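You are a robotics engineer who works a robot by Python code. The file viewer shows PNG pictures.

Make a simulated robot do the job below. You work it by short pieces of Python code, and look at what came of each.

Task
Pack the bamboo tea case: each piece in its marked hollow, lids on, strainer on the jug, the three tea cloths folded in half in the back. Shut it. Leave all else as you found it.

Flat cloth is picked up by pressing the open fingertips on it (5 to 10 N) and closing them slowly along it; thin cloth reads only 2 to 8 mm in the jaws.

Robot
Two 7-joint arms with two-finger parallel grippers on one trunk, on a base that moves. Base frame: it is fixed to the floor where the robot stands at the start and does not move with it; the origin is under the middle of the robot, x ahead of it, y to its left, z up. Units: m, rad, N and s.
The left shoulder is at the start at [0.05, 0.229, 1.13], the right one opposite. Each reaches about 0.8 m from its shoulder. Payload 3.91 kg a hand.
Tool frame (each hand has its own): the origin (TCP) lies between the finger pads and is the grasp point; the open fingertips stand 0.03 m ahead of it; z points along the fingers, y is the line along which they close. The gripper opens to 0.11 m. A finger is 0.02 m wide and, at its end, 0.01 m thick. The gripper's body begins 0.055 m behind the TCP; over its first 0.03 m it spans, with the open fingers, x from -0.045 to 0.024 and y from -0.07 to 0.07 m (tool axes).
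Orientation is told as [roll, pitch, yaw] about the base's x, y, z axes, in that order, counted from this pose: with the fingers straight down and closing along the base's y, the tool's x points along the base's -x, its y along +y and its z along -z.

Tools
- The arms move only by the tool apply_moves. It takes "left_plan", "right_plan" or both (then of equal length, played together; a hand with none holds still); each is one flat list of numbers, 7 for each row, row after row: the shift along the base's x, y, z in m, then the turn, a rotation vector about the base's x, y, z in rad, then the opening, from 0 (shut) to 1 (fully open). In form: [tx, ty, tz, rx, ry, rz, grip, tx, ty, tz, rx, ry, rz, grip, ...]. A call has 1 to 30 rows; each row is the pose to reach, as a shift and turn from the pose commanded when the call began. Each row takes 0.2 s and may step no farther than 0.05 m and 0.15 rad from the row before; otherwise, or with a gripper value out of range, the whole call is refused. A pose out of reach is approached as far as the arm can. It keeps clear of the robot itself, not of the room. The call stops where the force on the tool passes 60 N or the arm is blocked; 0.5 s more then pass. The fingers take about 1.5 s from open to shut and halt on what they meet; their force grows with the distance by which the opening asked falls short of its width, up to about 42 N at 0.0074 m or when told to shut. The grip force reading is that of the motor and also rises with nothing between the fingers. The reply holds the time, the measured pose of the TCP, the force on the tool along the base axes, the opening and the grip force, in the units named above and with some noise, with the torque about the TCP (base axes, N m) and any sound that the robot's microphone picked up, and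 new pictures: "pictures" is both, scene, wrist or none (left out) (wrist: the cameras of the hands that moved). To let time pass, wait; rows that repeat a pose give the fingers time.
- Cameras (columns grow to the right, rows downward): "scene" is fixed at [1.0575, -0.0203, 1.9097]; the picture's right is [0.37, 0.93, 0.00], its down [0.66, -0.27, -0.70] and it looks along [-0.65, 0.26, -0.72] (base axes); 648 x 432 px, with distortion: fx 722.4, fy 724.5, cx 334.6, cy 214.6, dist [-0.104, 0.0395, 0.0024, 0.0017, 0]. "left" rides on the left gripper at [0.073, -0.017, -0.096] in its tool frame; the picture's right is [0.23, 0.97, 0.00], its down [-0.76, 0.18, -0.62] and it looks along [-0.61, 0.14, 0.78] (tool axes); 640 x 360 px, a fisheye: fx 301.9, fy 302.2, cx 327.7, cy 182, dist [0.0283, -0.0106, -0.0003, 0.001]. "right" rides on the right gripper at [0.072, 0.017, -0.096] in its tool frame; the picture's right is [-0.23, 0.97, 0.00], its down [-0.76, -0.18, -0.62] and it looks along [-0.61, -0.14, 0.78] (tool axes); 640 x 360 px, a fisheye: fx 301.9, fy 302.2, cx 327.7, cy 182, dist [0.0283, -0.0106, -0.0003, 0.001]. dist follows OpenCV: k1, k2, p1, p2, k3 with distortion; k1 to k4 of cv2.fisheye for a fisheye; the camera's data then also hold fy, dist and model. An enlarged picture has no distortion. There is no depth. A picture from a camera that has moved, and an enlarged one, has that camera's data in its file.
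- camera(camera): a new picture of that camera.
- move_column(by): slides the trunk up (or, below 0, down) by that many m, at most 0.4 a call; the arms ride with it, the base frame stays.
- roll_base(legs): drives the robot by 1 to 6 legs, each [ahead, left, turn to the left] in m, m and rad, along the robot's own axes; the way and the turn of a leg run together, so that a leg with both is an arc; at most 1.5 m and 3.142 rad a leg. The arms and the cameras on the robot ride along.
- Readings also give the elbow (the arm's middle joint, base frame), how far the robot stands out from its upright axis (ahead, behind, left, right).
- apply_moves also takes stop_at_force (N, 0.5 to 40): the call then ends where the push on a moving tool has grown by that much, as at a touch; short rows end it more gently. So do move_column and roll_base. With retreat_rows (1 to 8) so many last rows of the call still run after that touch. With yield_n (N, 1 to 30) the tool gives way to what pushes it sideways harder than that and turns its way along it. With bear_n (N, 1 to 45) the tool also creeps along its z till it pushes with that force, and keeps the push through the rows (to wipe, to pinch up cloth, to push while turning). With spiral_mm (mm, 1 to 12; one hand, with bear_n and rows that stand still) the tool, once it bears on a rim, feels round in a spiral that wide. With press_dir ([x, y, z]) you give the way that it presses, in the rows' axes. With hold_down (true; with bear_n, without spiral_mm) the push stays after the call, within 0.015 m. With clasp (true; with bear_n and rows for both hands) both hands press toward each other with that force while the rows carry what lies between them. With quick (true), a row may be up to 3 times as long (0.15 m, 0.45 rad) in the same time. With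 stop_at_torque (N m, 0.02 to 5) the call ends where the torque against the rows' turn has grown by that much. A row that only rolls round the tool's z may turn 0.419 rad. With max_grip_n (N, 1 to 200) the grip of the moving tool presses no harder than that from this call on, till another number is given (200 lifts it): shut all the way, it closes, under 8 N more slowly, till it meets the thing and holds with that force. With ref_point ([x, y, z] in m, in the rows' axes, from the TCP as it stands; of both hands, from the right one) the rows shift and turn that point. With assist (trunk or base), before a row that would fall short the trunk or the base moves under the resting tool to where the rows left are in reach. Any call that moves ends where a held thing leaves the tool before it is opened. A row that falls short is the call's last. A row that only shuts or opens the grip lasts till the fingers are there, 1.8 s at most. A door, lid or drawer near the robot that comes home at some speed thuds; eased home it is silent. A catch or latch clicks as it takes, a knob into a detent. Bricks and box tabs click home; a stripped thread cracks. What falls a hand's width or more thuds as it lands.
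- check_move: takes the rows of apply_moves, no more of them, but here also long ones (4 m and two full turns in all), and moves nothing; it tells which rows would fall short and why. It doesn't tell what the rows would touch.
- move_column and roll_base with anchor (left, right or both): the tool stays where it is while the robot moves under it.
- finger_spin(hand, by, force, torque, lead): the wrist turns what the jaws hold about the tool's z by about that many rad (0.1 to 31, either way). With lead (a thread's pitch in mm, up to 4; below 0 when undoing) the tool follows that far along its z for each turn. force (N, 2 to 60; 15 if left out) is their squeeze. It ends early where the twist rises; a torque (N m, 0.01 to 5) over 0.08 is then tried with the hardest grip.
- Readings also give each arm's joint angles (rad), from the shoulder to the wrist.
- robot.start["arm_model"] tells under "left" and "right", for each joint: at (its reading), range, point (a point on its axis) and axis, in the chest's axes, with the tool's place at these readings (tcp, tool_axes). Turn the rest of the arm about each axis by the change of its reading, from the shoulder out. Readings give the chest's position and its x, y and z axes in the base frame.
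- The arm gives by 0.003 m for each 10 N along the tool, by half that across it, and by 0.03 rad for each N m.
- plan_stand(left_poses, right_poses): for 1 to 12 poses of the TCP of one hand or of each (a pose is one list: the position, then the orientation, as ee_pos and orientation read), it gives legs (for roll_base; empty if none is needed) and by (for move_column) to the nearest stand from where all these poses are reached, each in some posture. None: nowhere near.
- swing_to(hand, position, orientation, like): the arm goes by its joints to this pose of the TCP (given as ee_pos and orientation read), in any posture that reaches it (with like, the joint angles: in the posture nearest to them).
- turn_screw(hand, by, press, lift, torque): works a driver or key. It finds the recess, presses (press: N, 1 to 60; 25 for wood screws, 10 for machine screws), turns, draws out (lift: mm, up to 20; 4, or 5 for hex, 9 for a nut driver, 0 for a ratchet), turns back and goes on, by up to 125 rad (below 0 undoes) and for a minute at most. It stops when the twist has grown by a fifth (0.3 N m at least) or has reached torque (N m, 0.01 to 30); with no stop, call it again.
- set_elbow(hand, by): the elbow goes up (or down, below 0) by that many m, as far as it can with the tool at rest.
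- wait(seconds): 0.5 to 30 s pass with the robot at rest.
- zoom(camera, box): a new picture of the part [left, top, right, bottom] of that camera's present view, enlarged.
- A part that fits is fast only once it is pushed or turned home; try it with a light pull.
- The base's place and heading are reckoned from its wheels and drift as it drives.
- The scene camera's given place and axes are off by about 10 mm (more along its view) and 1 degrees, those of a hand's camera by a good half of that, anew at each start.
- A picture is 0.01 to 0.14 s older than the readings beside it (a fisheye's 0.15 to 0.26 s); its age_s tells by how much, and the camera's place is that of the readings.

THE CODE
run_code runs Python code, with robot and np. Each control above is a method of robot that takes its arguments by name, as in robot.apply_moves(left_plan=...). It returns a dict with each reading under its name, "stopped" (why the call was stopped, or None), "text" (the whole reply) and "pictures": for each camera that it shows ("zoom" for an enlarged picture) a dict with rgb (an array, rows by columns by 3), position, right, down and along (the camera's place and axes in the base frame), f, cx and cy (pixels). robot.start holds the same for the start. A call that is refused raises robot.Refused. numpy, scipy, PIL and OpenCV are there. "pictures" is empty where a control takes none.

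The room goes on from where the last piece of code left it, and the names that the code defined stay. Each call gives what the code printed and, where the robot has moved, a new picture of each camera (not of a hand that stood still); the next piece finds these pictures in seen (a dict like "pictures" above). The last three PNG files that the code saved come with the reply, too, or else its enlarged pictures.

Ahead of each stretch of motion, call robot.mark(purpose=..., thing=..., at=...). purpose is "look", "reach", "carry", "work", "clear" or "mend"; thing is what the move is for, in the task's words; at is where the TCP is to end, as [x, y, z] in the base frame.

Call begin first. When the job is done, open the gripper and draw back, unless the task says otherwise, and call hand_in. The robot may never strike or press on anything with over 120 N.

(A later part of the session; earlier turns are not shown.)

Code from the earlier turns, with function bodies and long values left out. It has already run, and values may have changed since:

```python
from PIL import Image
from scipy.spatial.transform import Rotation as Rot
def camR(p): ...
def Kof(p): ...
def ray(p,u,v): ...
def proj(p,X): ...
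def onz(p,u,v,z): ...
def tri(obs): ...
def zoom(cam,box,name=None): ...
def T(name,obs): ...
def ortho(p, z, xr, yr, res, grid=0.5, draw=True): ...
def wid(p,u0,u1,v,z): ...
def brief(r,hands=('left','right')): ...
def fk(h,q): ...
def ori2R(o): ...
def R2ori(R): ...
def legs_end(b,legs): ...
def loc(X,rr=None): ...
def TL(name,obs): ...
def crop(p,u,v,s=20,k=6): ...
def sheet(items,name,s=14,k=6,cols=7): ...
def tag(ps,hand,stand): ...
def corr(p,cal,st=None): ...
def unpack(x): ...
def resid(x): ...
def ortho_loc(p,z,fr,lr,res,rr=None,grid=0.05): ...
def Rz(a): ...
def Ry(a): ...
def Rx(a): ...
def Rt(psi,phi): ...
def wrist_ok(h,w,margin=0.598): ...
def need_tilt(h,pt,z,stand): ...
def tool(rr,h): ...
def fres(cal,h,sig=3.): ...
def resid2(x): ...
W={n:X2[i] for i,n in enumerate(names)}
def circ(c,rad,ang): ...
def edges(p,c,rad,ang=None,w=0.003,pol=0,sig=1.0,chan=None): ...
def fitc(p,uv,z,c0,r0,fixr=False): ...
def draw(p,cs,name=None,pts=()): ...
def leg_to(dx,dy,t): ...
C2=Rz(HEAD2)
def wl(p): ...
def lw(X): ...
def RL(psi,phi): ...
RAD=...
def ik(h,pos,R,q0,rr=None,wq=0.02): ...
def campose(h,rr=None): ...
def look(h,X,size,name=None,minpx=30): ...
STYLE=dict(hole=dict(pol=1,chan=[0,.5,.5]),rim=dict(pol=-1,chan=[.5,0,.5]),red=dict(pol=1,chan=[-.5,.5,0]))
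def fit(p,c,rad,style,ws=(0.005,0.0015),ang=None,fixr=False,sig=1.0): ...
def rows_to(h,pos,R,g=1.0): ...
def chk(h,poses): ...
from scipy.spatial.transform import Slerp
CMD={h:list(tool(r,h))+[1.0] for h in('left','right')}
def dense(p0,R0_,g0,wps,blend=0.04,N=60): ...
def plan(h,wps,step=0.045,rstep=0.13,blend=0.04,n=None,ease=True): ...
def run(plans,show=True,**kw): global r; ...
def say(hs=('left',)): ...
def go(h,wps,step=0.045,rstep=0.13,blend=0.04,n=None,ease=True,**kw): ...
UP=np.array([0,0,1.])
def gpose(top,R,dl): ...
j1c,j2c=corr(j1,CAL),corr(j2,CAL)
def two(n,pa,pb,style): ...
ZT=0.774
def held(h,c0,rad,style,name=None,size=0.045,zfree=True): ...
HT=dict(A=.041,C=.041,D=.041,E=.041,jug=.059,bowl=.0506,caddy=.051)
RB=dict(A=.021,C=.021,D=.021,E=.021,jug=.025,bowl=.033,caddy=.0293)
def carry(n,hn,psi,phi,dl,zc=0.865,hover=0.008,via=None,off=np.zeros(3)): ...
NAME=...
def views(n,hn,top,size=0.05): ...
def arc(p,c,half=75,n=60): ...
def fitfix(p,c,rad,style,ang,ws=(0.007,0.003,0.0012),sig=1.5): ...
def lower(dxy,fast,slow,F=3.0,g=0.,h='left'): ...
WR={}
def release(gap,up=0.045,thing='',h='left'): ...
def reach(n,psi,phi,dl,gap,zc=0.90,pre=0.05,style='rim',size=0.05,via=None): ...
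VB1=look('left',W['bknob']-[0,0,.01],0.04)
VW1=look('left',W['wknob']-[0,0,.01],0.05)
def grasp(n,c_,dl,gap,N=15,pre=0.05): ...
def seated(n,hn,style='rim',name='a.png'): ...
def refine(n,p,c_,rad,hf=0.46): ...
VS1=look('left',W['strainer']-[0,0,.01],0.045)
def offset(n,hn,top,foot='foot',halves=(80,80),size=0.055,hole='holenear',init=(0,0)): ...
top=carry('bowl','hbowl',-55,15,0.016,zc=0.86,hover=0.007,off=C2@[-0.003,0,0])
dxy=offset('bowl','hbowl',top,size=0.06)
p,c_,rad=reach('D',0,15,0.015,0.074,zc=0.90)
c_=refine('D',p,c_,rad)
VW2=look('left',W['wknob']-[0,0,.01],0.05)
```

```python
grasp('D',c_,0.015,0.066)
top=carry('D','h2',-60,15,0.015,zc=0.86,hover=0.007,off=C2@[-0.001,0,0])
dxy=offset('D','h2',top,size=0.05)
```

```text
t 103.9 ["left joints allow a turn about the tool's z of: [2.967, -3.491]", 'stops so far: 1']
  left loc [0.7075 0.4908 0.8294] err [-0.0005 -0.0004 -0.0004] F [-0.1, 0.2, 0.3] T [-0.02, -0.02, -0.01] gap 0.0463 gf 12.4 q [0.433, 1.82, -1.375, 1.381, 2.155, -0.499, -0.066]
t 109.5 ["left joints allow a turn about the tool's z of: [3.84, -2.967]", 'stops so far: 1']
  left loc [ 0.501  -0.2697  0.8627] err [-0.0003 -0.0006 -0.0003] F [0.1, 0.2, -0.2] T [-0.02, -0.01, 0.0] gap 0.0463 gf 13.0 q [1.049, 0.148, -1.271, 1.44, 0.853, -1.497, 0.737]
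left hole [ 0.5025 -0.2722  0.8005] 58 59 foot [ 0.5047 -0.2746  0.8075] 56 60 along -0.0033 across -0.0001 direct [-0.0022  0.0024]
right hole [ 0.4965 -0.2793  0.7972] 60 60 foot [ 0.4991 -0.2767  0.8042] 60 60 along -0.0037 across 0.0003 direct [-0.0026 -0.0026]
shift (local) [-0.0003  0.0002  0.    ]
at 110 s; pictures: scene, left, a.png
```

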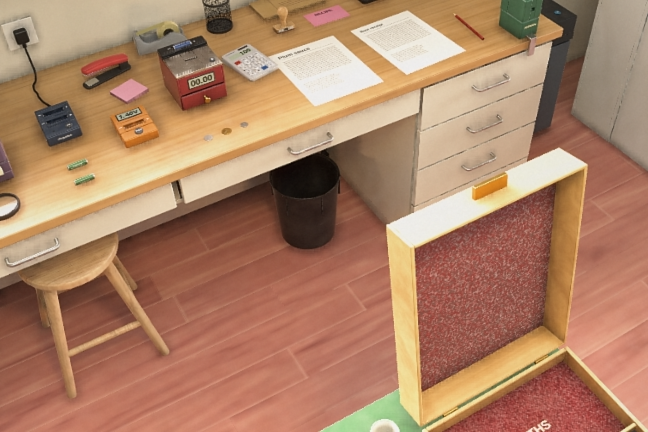

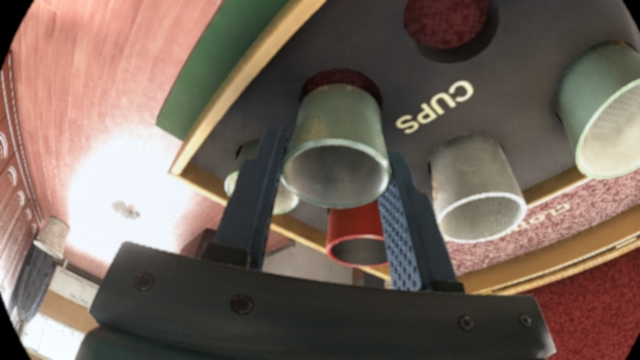

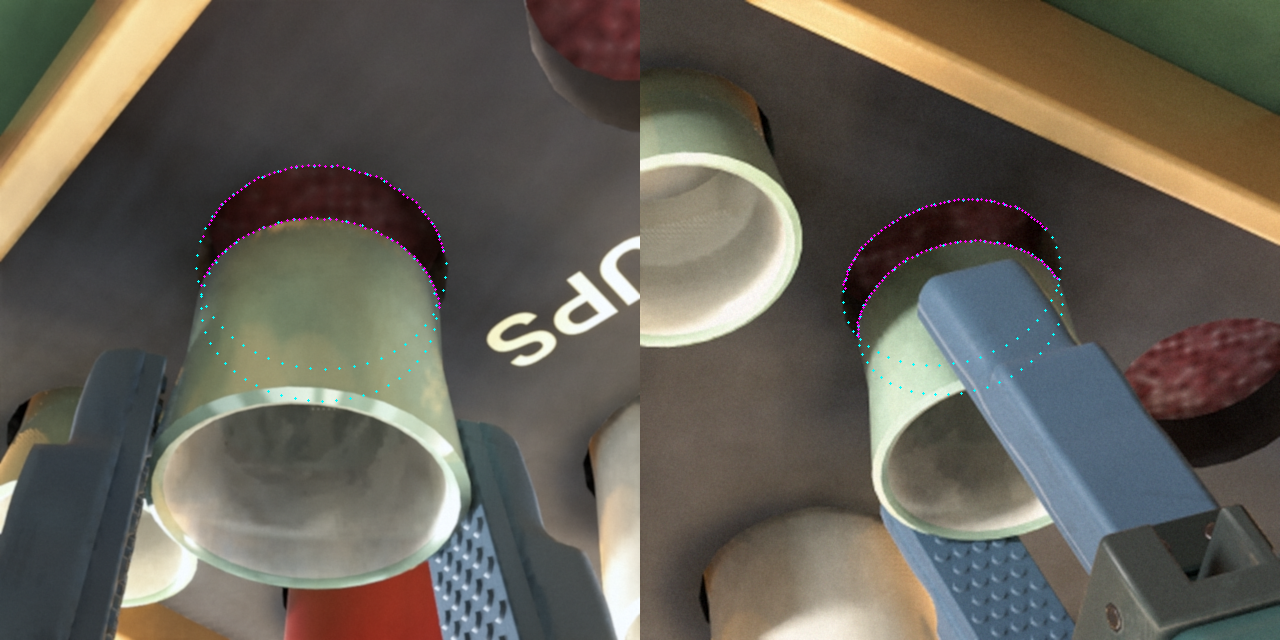

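```python
z0=CMD['left'][0][2]
lower(dxy,0.022,0.009)
seated('D','h2',name='b.png')
if z0-CMD['left'][0][2]>0.021:
    release(0.060,thing='cup')
    p,c_,rad=reach('A',-5,15,0.015,0.074,zc=0.91)
    c_=refine('A',p,c_,rad)
    VB3=look('left',W['bknob']-[0,0,.01],0.04)
```

```text
t 112.1 ["left joints allow a turn about the tool's z of: [4.014, -2.793]", 'stops so far: 1', "stopped in row 10 (left hand): the force on the tool changed by as much as was asked; the commanded pose now lies on the row's line, as far along as the tool got"]
  left loc [ 0.5005 -0.2692  0.84  ] err [0. 0. 0.] F [0.1, -0.3, 0.3] T [0.0, -0.01, 0.0] gap 0.0463 gf 12.4 q [1.014, 0.143, -1.286, 1.407, 0.824, -1.452, 0.726]
went down 0.022988887394336133
rim over seated height by 0.0028 off [0.0012 0.0026 0.    ] 51 54
t 113.6 ["left joints allow a turn about the tool's z of: [3.84, -2.967]", 'stops so far: 1']
  left loc [ 0.5006 -0.2694  0.8855] err [-0.0001  0.0002  0.0005] F [0.1, 0.1, 0.1] T [0.0, 0.01, -0.01] gap 0.0603 gf 0.1 q [1.072, 0.148, -1.237, 1.471, 0.871, -1.552, 0.742]
t 117.4 ["left joints allow a turn about the tool's z of: [3.316, -2.618]", 'stops so far: 1']
  left loc [0.8501 0.309  0.8789] err [ 0.0003  0.0002 -0.0006] F [0.0, 0.1, 0.2] T [0.0, -0.01, 0.0] gap 0.0724 gf 0.0 q [0.78, 1.312, -0.883, 1.122, 1.37, -1.164, 0.295]
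A [0.8528 0.3096 0.815 ] moved [-0.0014  0.0007  0.    ] dia 0.0493 0.0489 90 90
dz 0.0006 [0.8524 0.3096 0.8155] 0.04908479705742209
at 117 s; pictures: scene, left, b.png, a.png
```

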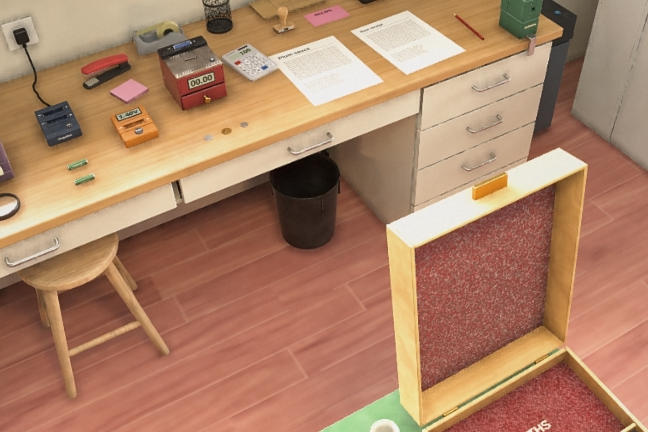

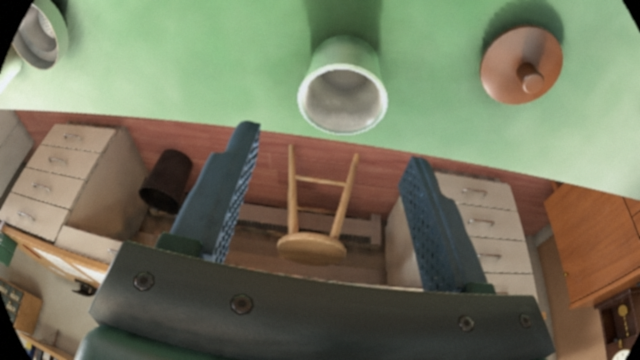

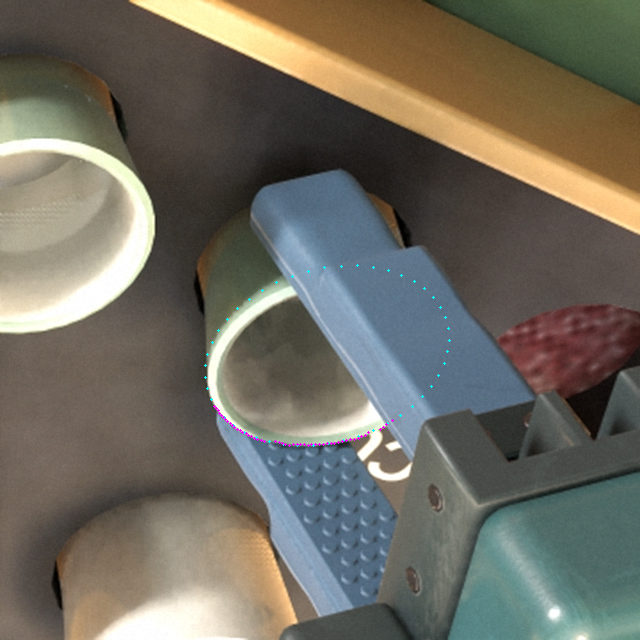

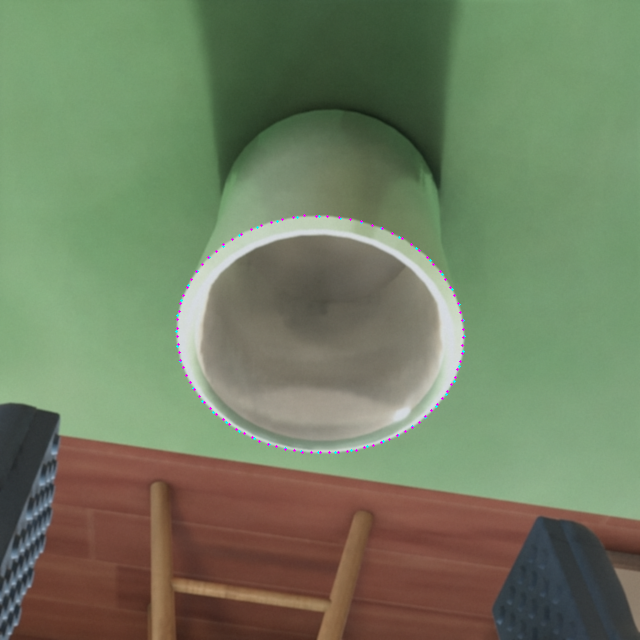

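```python
grasp('A',c_,0.015,0.066)
top=carry('A','h3',-60,15,0.015,zc=0.865,hover=0.006,off=C2@[-0.0015,0,0])
dxy=offset('A','h3',top,size=0.05)
```

```text
t 120.1 ["left joints allow a turn about the tool's z of: [3.142, -2.618]", 'stops so far: 1']
  left loc [0.8486 0.3093 0.8296] err [-0.0001  0.0006 -0.0004] F [0.1, 0.1, 0.3] T [-0.01, -0.01, -0.01] gap 0.047 gf 12.3 q [0.709, 1.251, -0.899, 1.054, 1.361, -1.056, 0.279]
t 124.1 ["left joints allow a turn about the tool's z of: [4.189, -2.793]", 'stops so far: 1']
  left loc [ 0.4985 -0.1989  0.8615] err [-0.0002  0.0014 -0.0005] F [0.0, 0.1, -0.3] T [-0.01, -0.01, 0.0] gap 0.047 gf 12.2 q [0.958, 0.354, -1.239, 1.745, 0.829, -1.559, 0.792]
left hole [ 0.4983 -0.199   0.8005] 48 58 foot [ 0.5021 -0.2025  0.8065] 51 60 along -0.0052 across -0.0005 direct [-0.0038  0.0035]
right hole [ 0.4949 -0.2078  0.7971] 57 59 foot [ 0.4982 -0.2006  0.8031] 60 60 along -0.0078 across -0.0011 direct [-0.0033 -0.0071]
shift (local) [ 0.0005 -0.0013  0.    ]
at 124 s; pictures: scene, left, a.png
```

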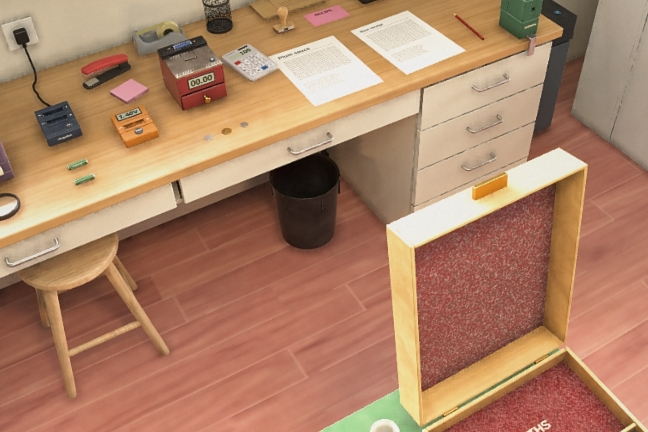

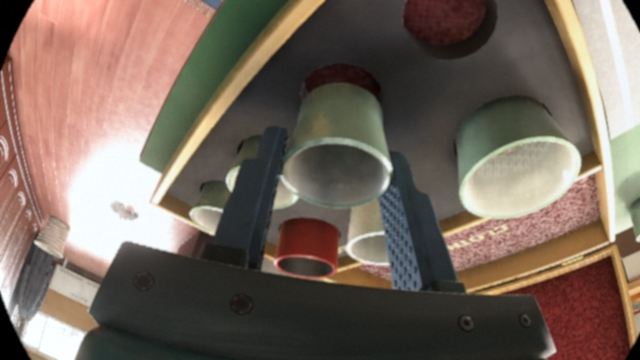

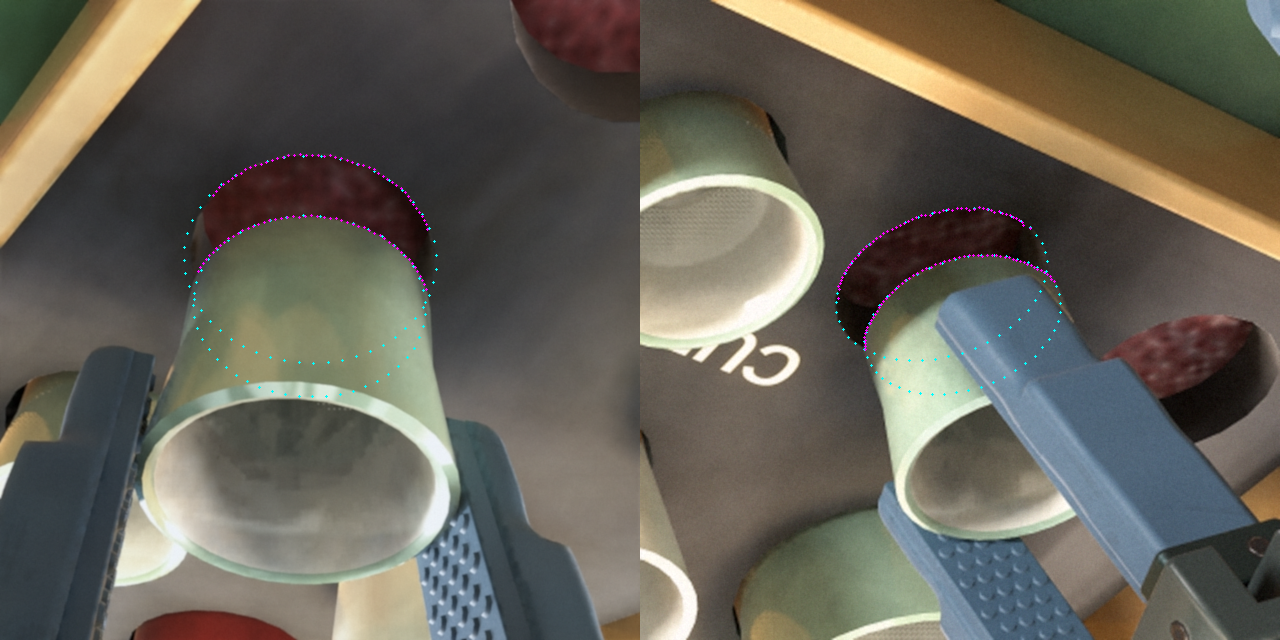

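```python
z0=CMD['left'][0][2]
lower(dxy,0.024,0.009)
seated('A','h3',name='b.png')
Re=RL(-65,25); pe=gpose(W['E'],Re,0.014)
print(chk('left',[(CMD['left'][0]+[0,0,.05],CMD['left'][1]),(wl([0.68,-0.04,0.92]),RL(-62,20)),(pe+0.05*UP,Re),(pe,Re)]))
if z0-CMD['left'][0][2]>0.021:
    release(0.060,thing='cup')
    p,c_,rad=reach('E',-65,25,0.014,0.072,zc=0.91,via=[0.68,-0.03,0])
    c_=refine('E',p,c_,rad)
    VS2=look('left',W['strainer']-[0,0,.01],0.045)
```

```text
t 126.5 ["left joints allow a turn about the tool's z of: [4.189, -2.793]", 'stops so far: 1', "stopped in row 9 (left hand): the force on the tool changed by as much as was asked; the commanded pose now lies on the row's line, as far along as the tool got"]
  left loc [ 0.4988 -0.1991  0.8384] err [0. 0. 0.] F [0.0, -0.1, 0.5] T [-0.01, -0.02, -0.01] gap 0.047 gf 12.3 q [0.937, 0.356, -1.278, 1.709, 0.805, -1.499, 0.789]
went down 0.023588887394336067
rim over seated height by 0.0018 off [0.0002 0.0023 0.    ] 52 59
every row is in reach
t 127.9 ["left joints allow a turn about the tool's z of: [4.014, -2.793]", 'stops so far: 1']
  left loc [ 0.4987 -0.1986  0.8831] err [ 0.0001 -0.0005 -0.0003] F [0.0, 0.1, 0.1] T [-0.01, -0.02, 0.0] gap 0.0599 gf 0.1 q [0.995, 0.356, -1.225, 1.772, 0.867, -1.6, 0.806]
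t 130.7 ["left joints allow a turn about the tool's z of: [2.443, -3.491]", 'stops so far: 1']
  left loc [ 0.8535 -0.0091  0.8796] err [-0.0001 -0.0001  0.0003] F [0.1, 0.2, 0.0] T [-0.01, -0.01, 0.0] gap 0.0729 gf 0.1 q [1.059, 0.737, -0.927, 0.929, 1.312, -1.173, -0.497]
E [ 0.8554 -0.0213  0.8148] moved [-0.0008 -0.0059  0.    ] dia 0.0506 0.0488 83 88
dz 0.0045 [ 0.8528 -0.0172  0.8193] 0.04859549052265738
at 131 s; pictures: scene, left, b.png, a.png
```

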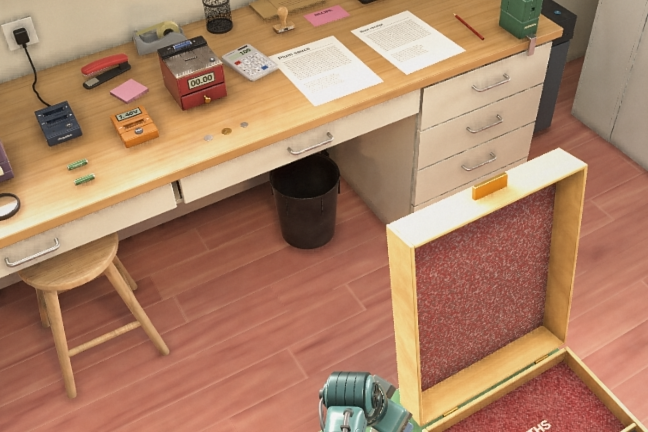

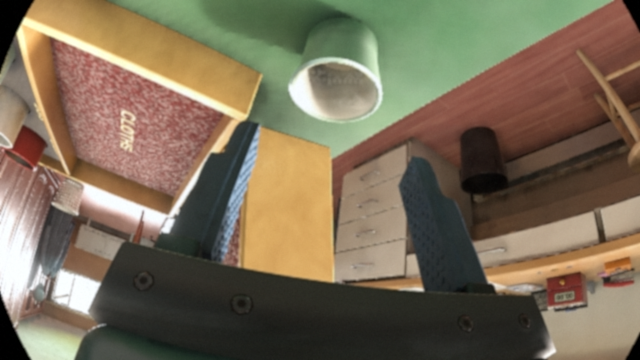

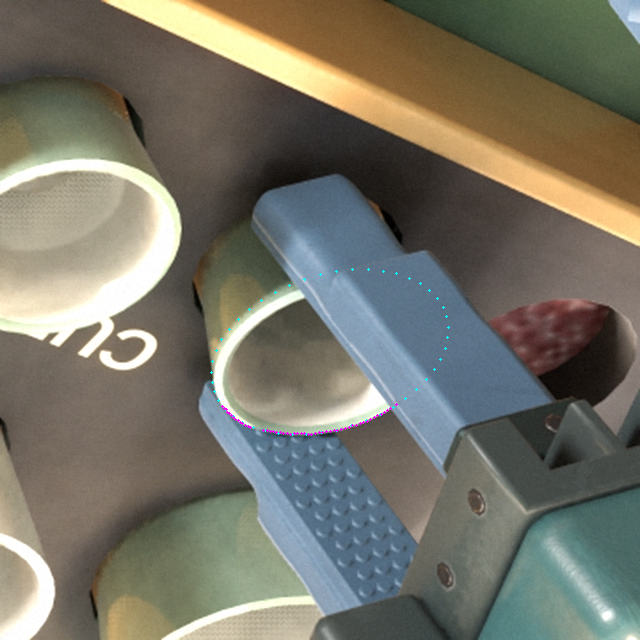

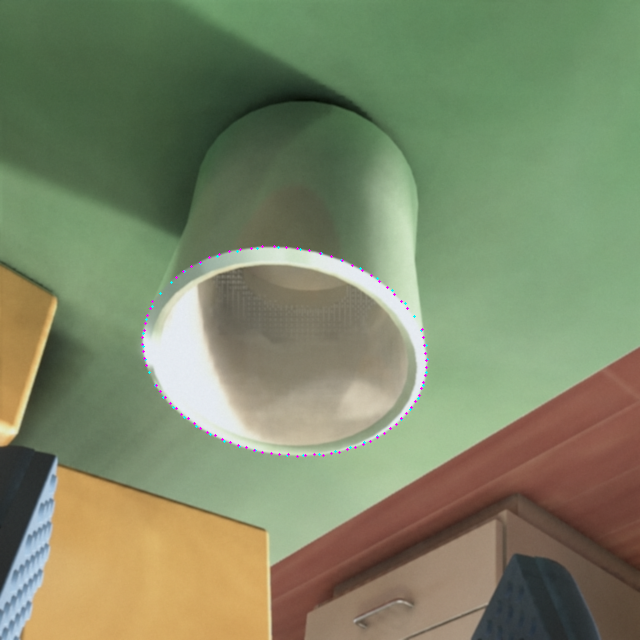

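```python
c_=p['position']+(c_-p['position'])*1.007; print(lw(c_))
grasp('E',c_,0.014,0.066)
top=carry('E','h4',-60,25,0.014,zc=0.865,hover=0.005,off=C2@[-0.002,0,0],via=[0.68,-0.02,0])
dxy=offset('E','h4',top,size=0.05)
```

```text
[ 0.8532 -0.0179  0.8186]
t 133.6 ["left joints allow a turn about the tool's z of: [2.443, -3.665]", 'stops so far: 1']
  left loc [ 0.8507 -0.0123  0.8333] err [-0.0003  0.0005  0.0002] F [0.0, 0.3, 0.0] T [-0.04, -0.01, 0.0] gap 0.0464 gf 12.0 q [1.0, 0.684, -0.925, 0.848, 1.299, -1.087, -0.548]
t 136.8 ["left joints allow a turn about the tool's z of: [4.887, -2.967]", 'stops so far: 1']
  left loc [ 0.4951 -0.1231  0.8603] err [ 0.0001  0.0004 -0.0007] F [0.0, 0.1, -0.2] T [-0.02, -0.02, 0.0] gap 0.0464 gf 12.2 q [0.813, 0.644, -1.234, 2.11, 0.649, -1.443, 0.871]
left hole [ 0.4973 -0.1304  0.8005] 56 57 foot [ 0.4991 -0.1286  0.8055] 59 60 along 0.0003 across -0.0025 direct [-0.0018 -0.0018]
right hole [ 0.4928 -0.137   0.7969] 46 54 foot [ 0.4936 -0.1335  0.8019] 40 60 along -0.0035 across -0.0009 direct [-0.0008 -0.0035]
shift (local) [-0.0007 -0.0032  0.    ]
at 137 s; pictures: scene, left, a.png
```

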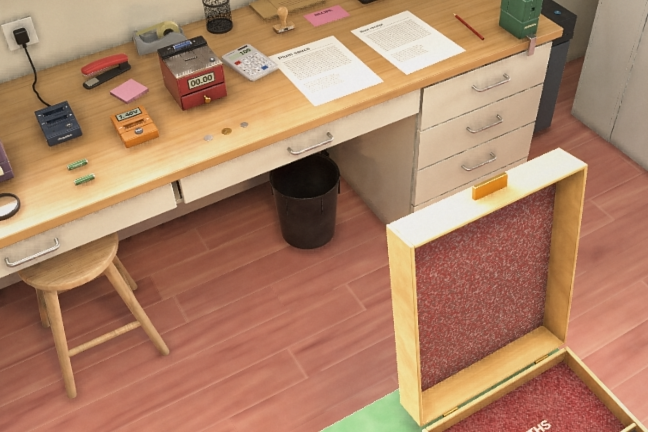

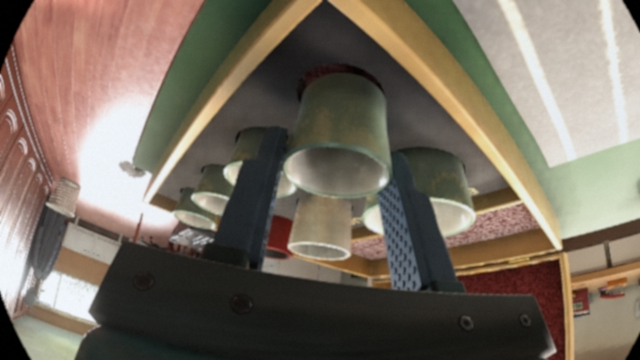

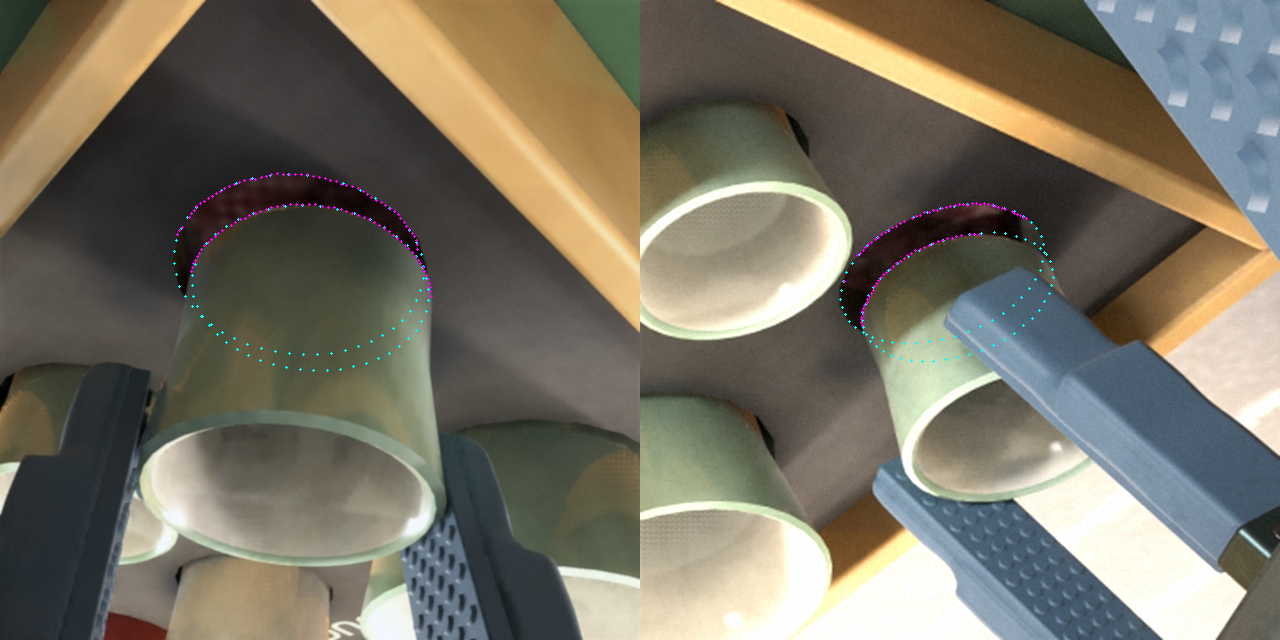

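```python
z0=CMD['left'][0][2]
lower(C2@[-0.0008,-0.0029,0],0.017,0.009)
seated('E','h4',name='b.png')
if z0-CMD['left'][0][2]>0.018: release(0.060,thing='cup')
Image.fromarray(np.vstack([np.hstack([VB1['rgb'],VB3['rgb'],VS1['rgb']]),np.hstack([VW1['rgb'],VW2['rgb'],VS2['rgb']])])).save('a.png')
```

```text
t 139.2 ["left joints allow a turn about the tool's z of: [4.887, -2.967]", 'stops so far: 1', "stopped in row 10 (left hand): the force on the tool changed by as much as was asked; the commanded pose now lies on the row's line, as far along as the tool got"]
  left loc [ 0.4944 -0.1255  0.8404] err [0. 0. 0.] F [0.0, -0.1, 0.4] T [-0.03, 0.0, 0.01] gap 0.0464 gf 12.5 q [0.78, 0.634, -1.255, 2.07, 0.607, -1.4, 0.866]
went down 0.020600924592586445
rim over seated height by 0.0015 off [-0.0007  0.0025  0.    ] 59 60
t 140.7 ["left joints allow a turn about the tool's z of: [4.712, -2.967]", 'stops so far: 1']
  left loc [ 0.4945 -0.1262  0.8855] err [-0.0001  0.0007  0.0001] F [-0.1, 0.1, 0.0] T [-0.01, -0.02, -0.01] gap 0.0605 gf 0.0 q [0.848, 0.628, -1.196, 2.14, 0.7, -1.511, 0.874]
at 141 s; pictures: scene, left, b.png, a.png
```

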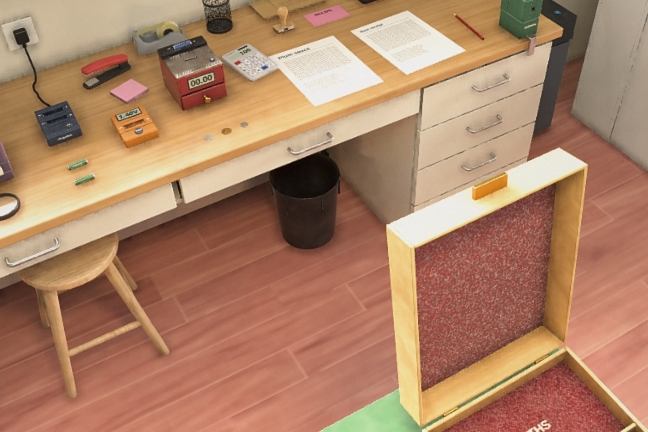

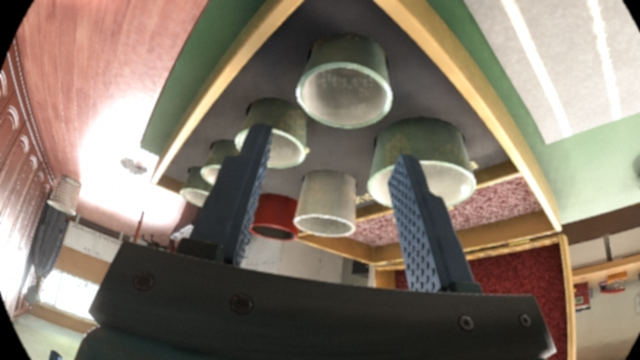

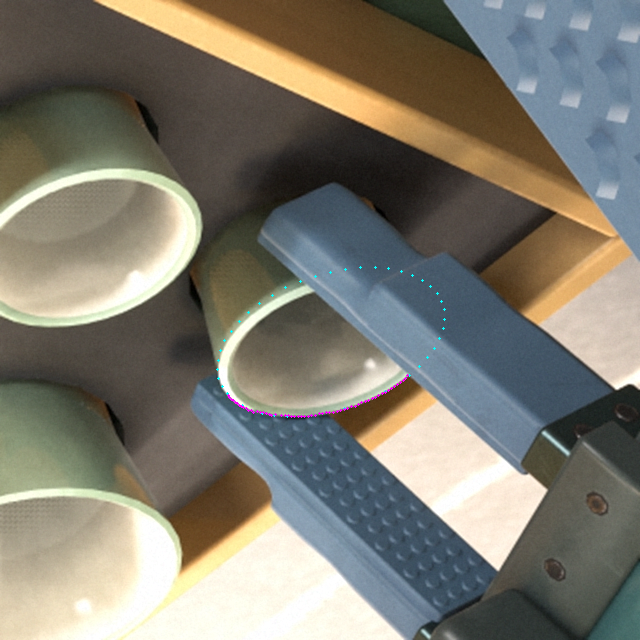

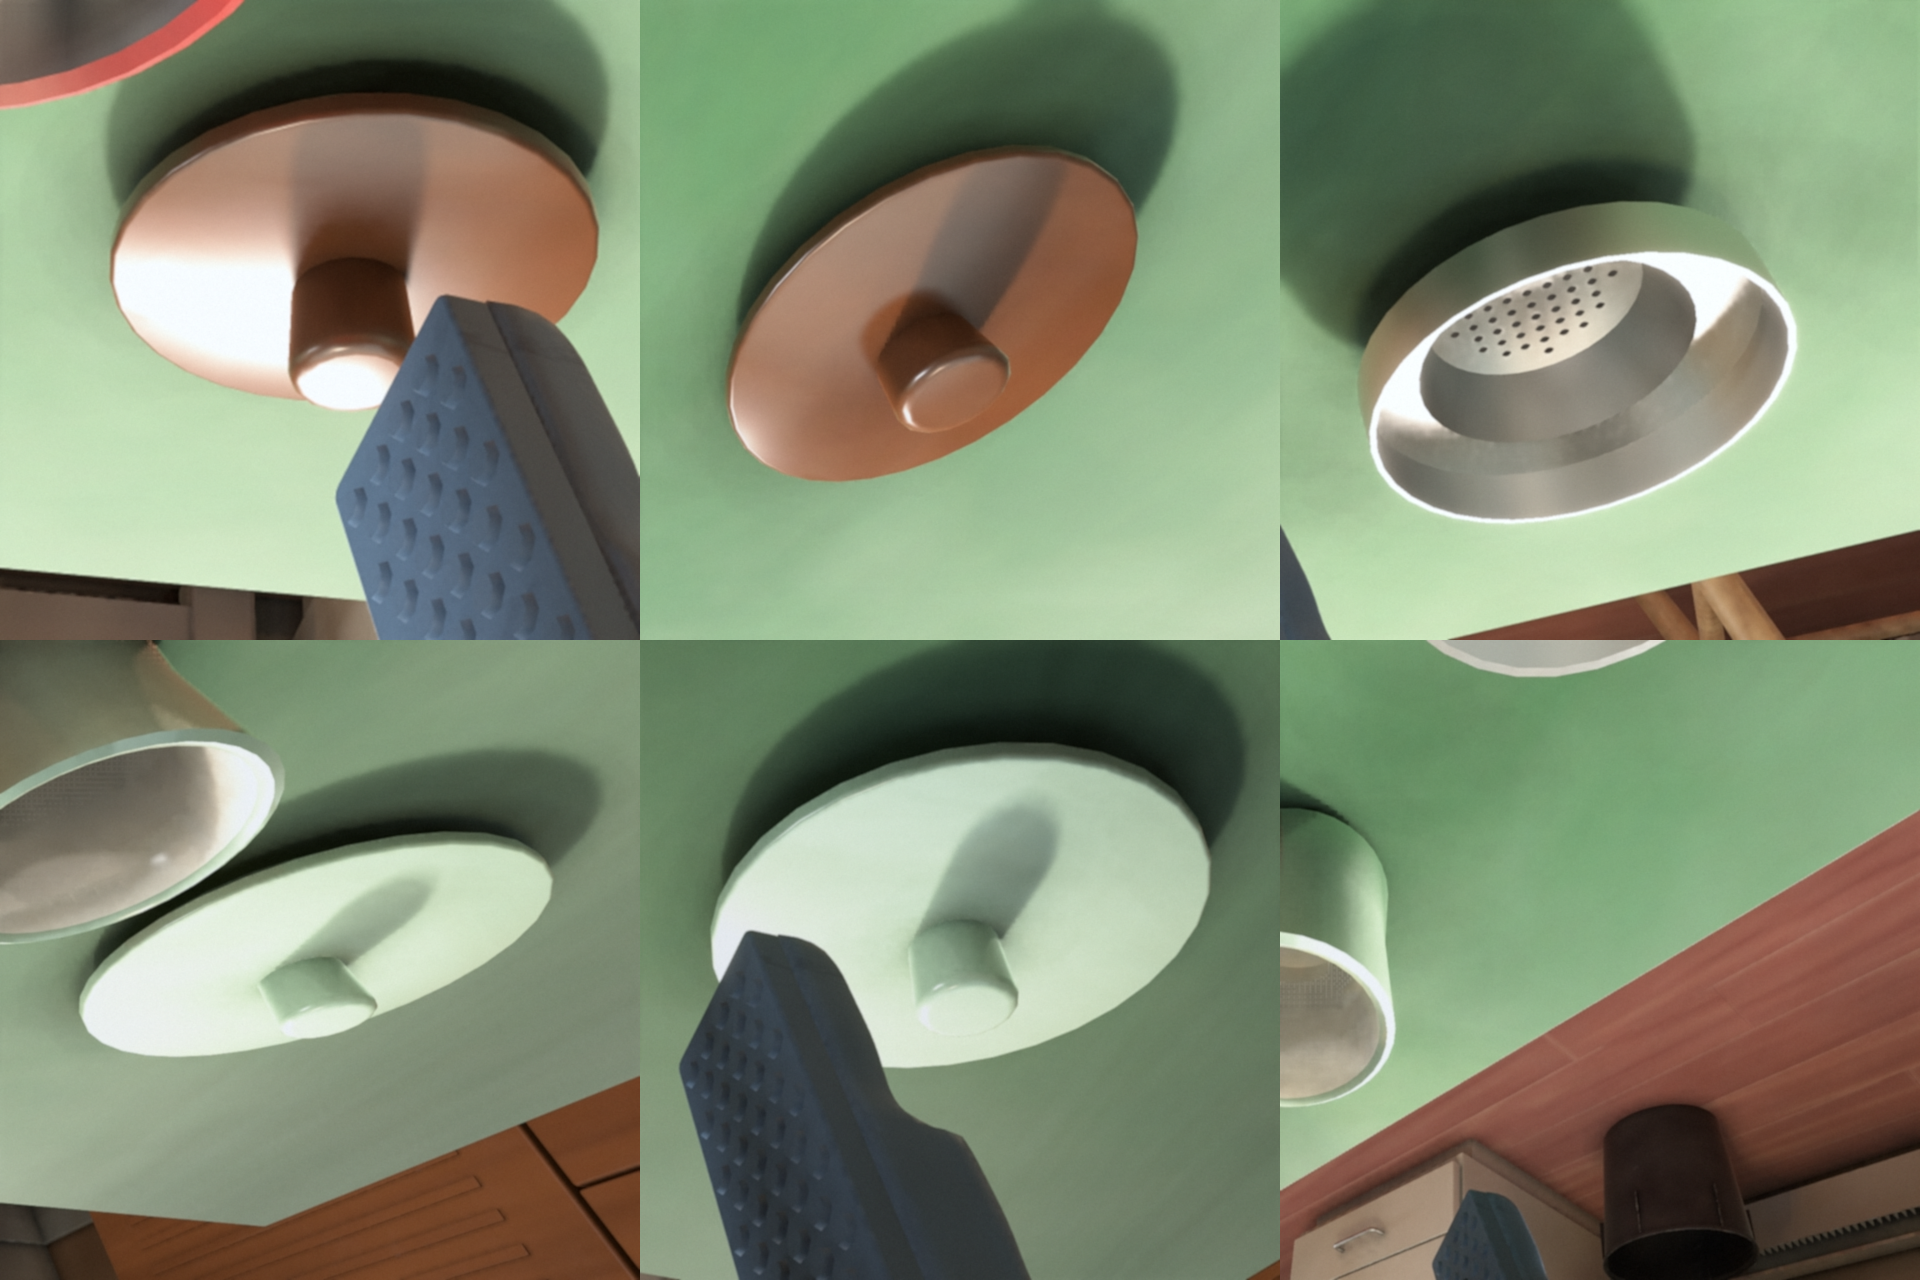

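```python
Xb,e=tri([(VB1,347,380),(VB3,311,393),(j2c,213,417)]); print('brown knob top',lw(Xb),e)
Xw,e=tri([(VW1,328,378),(VW2,327,370),(j2c,511,246)]); print('white knob top',lw(Xw),e)
def axisfit(p,c,pts):
    """height and radius of ring points, given the upright axis through c (closest approach of each ray is its silhouette)"""
    for u,v in pts:
        d=ray(p,u,v); o=p['position']; t=((c-o)[:2]@d[:2])/(d[:2]@d[:2]); X_=o+t*d; print('  sil r %.4f z %.4f'%(np.linalg.norm((X_-c)[:2]),X_[2]))
def ringz(p,c,rad,pts):
    for u,v in pts:
        zs=np.arange(c[2]-0.05,c[2]+0.01,0.0002); e=[abs(np.linalg.norm((onz(p,u,v,z)-c)[:2])-rad) for z in zs]; o=np.argsort(e)[:4]; print('  ring z',np.round(zs[o],4))
cb1=onz(VB1,347,380,Xb[2]); axisfit(VB1,cb1,[(111,272),(598,238),(291,310),(410,310)]); ringz(VB1,cb1,0.0065,[(352,257)]); ringz(VB1,cb1,0.029,[(365,93),(365,113)])
cw1=onz(VW2,327,370,Xw[2]); axisfit(VW2,cw1,[(72,310),(570,230),(272,330),(370,315)]); ringz(VW2,cw1,0.0065,[(318,279)]); ringz(VW2,cw1,0.039,[(300,108)])
c_,rad,inl,nn=fit(VS1,W['strainer']+[0,0,.002],RAD['strainer'],'rim',ws=(0.008,0.003,0.0015)); print(lw(c_),rad*2,len(inl),nn); ringz(VS1,c_,rad,[(300,207)]); axisfit(VS1,c_,[(141,392),(416,315)])
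draw(VS1,[(c_,rad)],'a.png',inl)
print(chk('left',[(wl([0.62,0.2,0.93]),RL(-25,20)),(Xw+[0,0,.07],RL(25,20)),(gpose(Xw,RL(25,20),0.008),RL(25,20))]))
print(chk('left',[(wl([0.62,0.2,0.93]),RL(-25,15)),(Xw+[0,0,.07],RL(40,15)),(gpose(Xw,RL(40,15),0.008),RL(40,15))]))
print(chk('left',[(wl([0.62,0.2,0.93]),RL(-25,12)),(Xb+[0,0,.07],RL(10,12)),(gpose(Xb,RL(10,12),0.008),RL(10,12)),(wl([0.62,0.2,0.93]),RL(-25,12)),(wl([0.595,-0.337,0.92]),RL(-60,12)),(wl([0.595,-0.337,0.87]),RL(-60,12))]))
```

```text
brown knob top [0.8188 0.4201 0.7999] [0.001  0.0009 0.0017]
white knob top [0.7673 0.5988 0.8001] [0.0022 0.0016 0.0026]
  sil r 0.0293 z 0.7830
  sil r 0.0311 z 0.7844
  sil r 0.0064 z 0.7886
  sil r 0.0082 z 0.7901
  ring z [0.7761 0.7855 0.7857 0.7759]
  ring z [0.7785 0.7787 0.7783 0.7789]
  ring z [0.7817 0.7815 0.7819 0.7813]
  sil r 0.0391 z 0.7808
  sil r 0.0385 z 0.7893
  sil r 0.0068 z 0.7896
  sil r 0.0083 z 0.7912
  ring z [0.7859 0.7755 0.7757 0.7861]
  ring z [0.7793 0.7795 0.7791 0.7797]
[0.8291 0.0737 0.8007] 0.06342763024288312 90 90
  ring z [0.7887 0.7885 0.7889 0.7883]
  sil r 0.0211 z 0.7882
  sil r 0.0208 z 0.7937
every row is in reach
every row is in reach
every row is in reach
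at 141 s; pictures: scene, a.png
```

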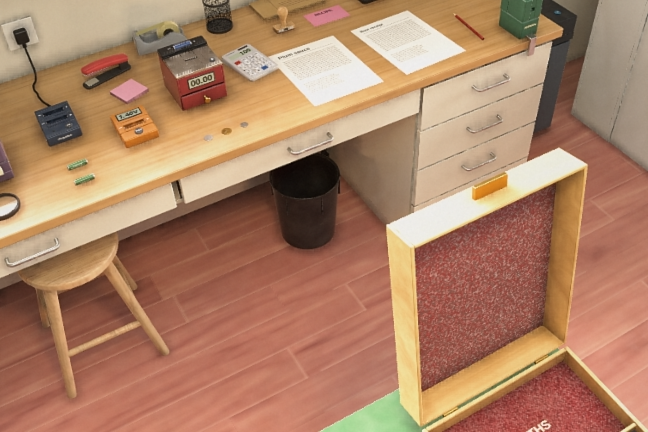

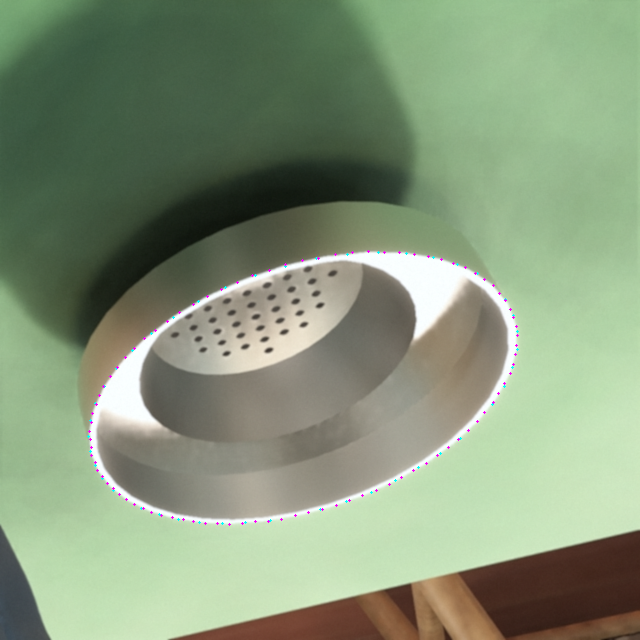

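```python
W['bknob']=Xb; W['wknob']=Xw; W['strainer']=c_; RAD['strainer']=0.0317
p=reach('bknob',0,12,0.009,0.040,zc=0.90,style=None,size=0.04,pre=0.045)
STYLE['brown']=dict(pol=-1,chan=[1,-1,0])
cd,rad,inl,nn=fit(p,W['bknob']-[0,0,.0175],0.0302,'brown',sig=1.5); print(lw(cd),2*rad,len(inl),nn)
draw(p,[(cd,rad),(cd+[0,0,.0175],0.0062)],'a.png',inl)
```

```text
t 144.4 ["left joints allow a turn about the tool's z of: [3.142, -2.793]", 'stops so far: 1']
  left loc [0.8139 0.419  0.8649] err [ 0.0004  0.0011 -0.0005] F [-0.1, 0.4, 0.2] T [-0.04, 0.0, 0.0] gap 0.0403 gf 0.0 q [0.6, 1.496, -0.944, 1.056, 1.662, -1.033, 0.134]
[0.8174 0.4192 0.7824] 0.060977537879295184 71 84
at 144 s; pictures: scene, left, a.png
```

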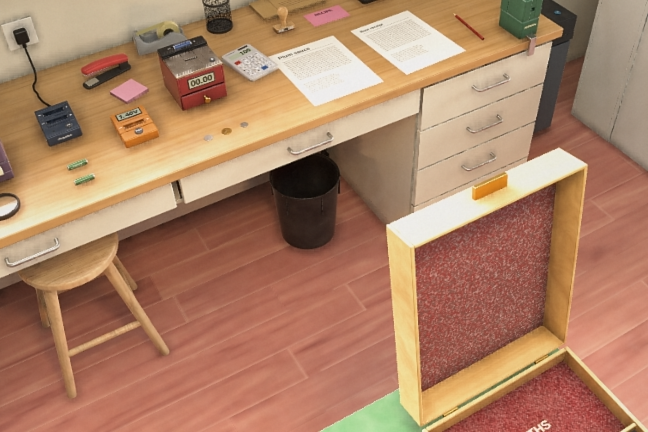

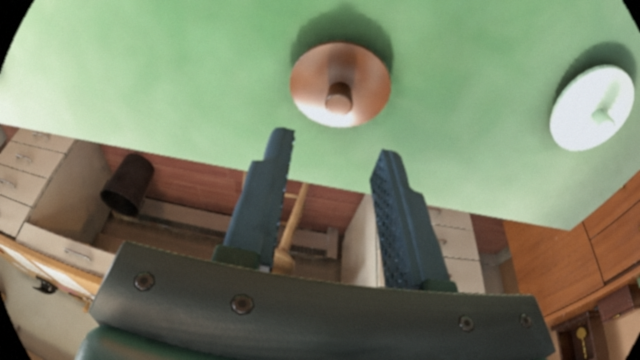

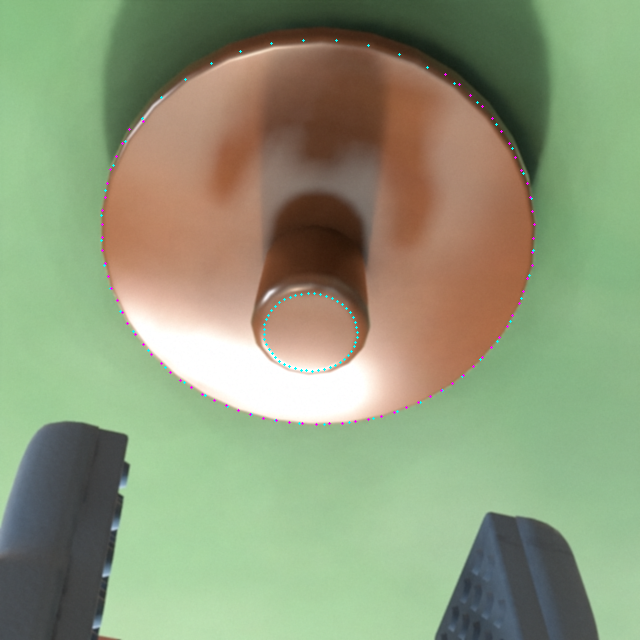

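```python
kt=wl([0.8167,0.4192,0.8008])
grasp('bknob',kt,0.009,0.030,N=30,pre=0.045)
PL=dict(caddy=wl([0.5934,-0.3372,0.838]),jug=wl([0.5893,-0.2413,0.8589])+0.014*RL(-60,15)[:,2],bowl=wl([0.5853,-0.1396,0.8511])+0.014*RL(-55,15)[:,2])
def carry2(n,top,psi,phi,dl,ztop,drop,via=None):
    p0,Rc,g=CMD['left']; Rp=RL(psi,phi); ph=gpose(top,Rp,dl); zt=gpose(np.array([0,0,ztop]),Rp,dl)[2]
    robot.mark(purpose="carry",thing=NAME[n],at=(ph-[0,0,drop]).tolist())
    wps=[(np.r_[p0[:2],zt-0.02],Rc,0.)]+([(np.r_[wl(via)[:2],zt],Slerp([0,1],Rot.from_matrix(np.array([Rc,Rp])))(0.5).as_matrix(),0.)] if via is not None else [])+[(np.r_[ph[:2],zt],Rp,0.),(ph,Rp,0.)]
    go('left',wps,blend=0.035)
top=PL['caddy']+[0,0,0.020+0.011]
carry2('bknob',top,-60,12,0.009,0.905,0.011)
pl=look('left',PL['caddy'],0.05); pr_=look('right',PL['caddy']+WR['hcaddy']-W['hcaddy']+C2@[0.002,0,0],0.05)
Image.fromarray(np.hstack([pl['rgb'],pr_['rgb']])).save('a.png')
```

```text
t 146.2 ["left joints allow a turn about the tool's z of: [3.142, -2.793]", 'stops so far: 1']
  left loc [0.812  0.4188 0.8222] err [0.0003 0.0004 0.0009] F [-0.7, 0.0, 2.6] T [-0.04, -0.03, -0.01] gap 0.014 gf 27.8 q [0.553, 1.424, -0.965, 0.99, 1.66, -0.955, 0.126]
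t 150.9 ["left joints allow a turn about the tool's z of: [3.316, -2.793]", 'stops so far: 1']
  left loc [ 0.5916 -0.334   0.8896] err [-0.0004  0.0006  0.0001] F [0.1, 0.1, 0.0] T [-0.01, 0.0, -0.01] gap 0.014 gf 27.6 q [1.236, -0.11, -1.168, 0.733, 0.951, -1.395, 0.333]
at 151 s; pictures: scene, left, a.png
```

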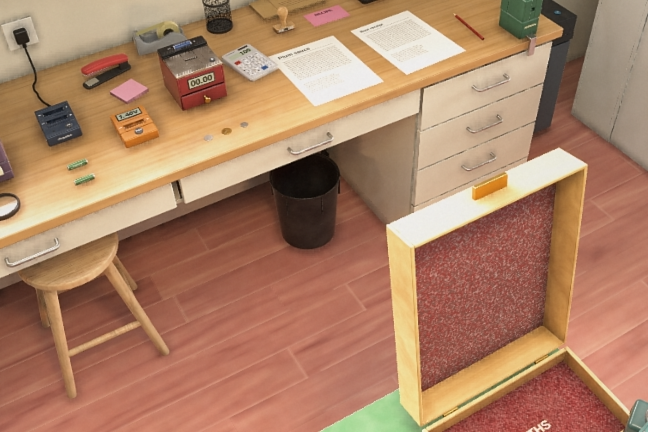

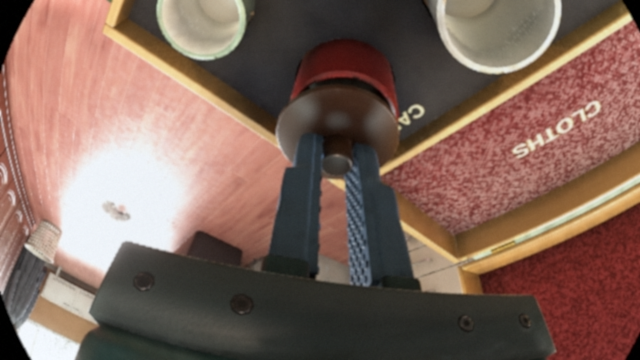

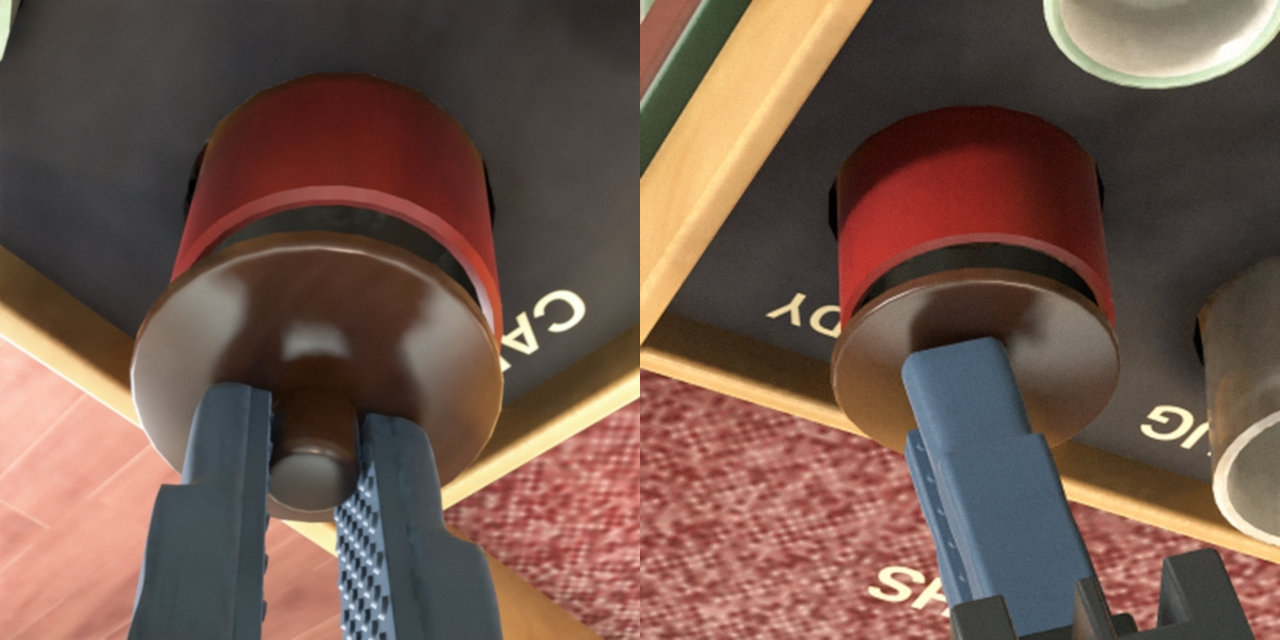

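```python
STYLE.update(mouthred=dict(pol=1,chan=[1,0,0]),lidb=dict(pol=-1,chan=[1,0,0]),any=dict(pol=0))
def offset2(views_,cA,rA,sA,angA,cB,rB,sB,angB,ws=(0.006,0.003,0.0012)):
    A_=[];b_=[];ims=[]
    for p,sh in views_:
        d=(cA+sh-p['position'])[:2]; a0=np.arctan2(-d[1],-d[0])
        ch,ih,nh=fitfix(p,cA+sh,rA,sA,a0+np.radians(angA),ws=ws); cb,ib,nb=fitfix(p,cB+sh,rB,sB,a0+np.radians(angB),ws=ws)
        d=(ch-p['position'])[:2]; d/=np.linalg.norm(d); nn_=np.array([-d[1],d[0]])
        print('seat',lw(ch),len(ih),nh,'held',lw(cb),len(ib),nb,'along %.4f across %.4f'%((ch-cb)[:2]@d,(ch-cb)[:2]@nn_),'direct',(np.r_[(ch-cb)[:2],0]@C2)[:2])
        A_.append(nn_); b_.append((ch-cb)[:2]@nn_); ims.append(draw(p,[(ch,rA),(cb,rB)],pts=np.vstack([ih,ib])))
    Image.fromarray(np.hstack(ims)).save('a.png')
    dxy=np.r_[np.linalg.solve(np.array(A_),b_),0]; print('shift (local)',dxy@C2); return dxy
shR=WR['hcaddy']-W['hcaddy']+C2@[0.002,0,0]
dxy=offset2([(pl,0*UP),(pr_,shR)],PL['caddy'],0.0262,'mouthred',np.linspace(-50,50,50),PL['caddy']+[0,0,.012],0.0302,'lidb',np.r_[np.linspace(-45,45,30),np.linspace(75,115,20),np.linspace(-115,-75,20)])
```

```text
seat [ 0.5947 -0.3354  0.838 ] 40 50 held [ 0.5958 -0.3385  0.85  ] 43 48 along -0.0030 across 0.0013 direct [-0.0011  0.0031]
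seat [ 0.587  -0.3415  0.8348] 50 50 held [ 0.5866 -0.3427  0.8468] 48 59 along 0.0010 across 0.0008 direct [0.0004 0.0012]
shift (local) [0.0006 0.0013 0.    ]
at 151 s; pictures: a.png
```

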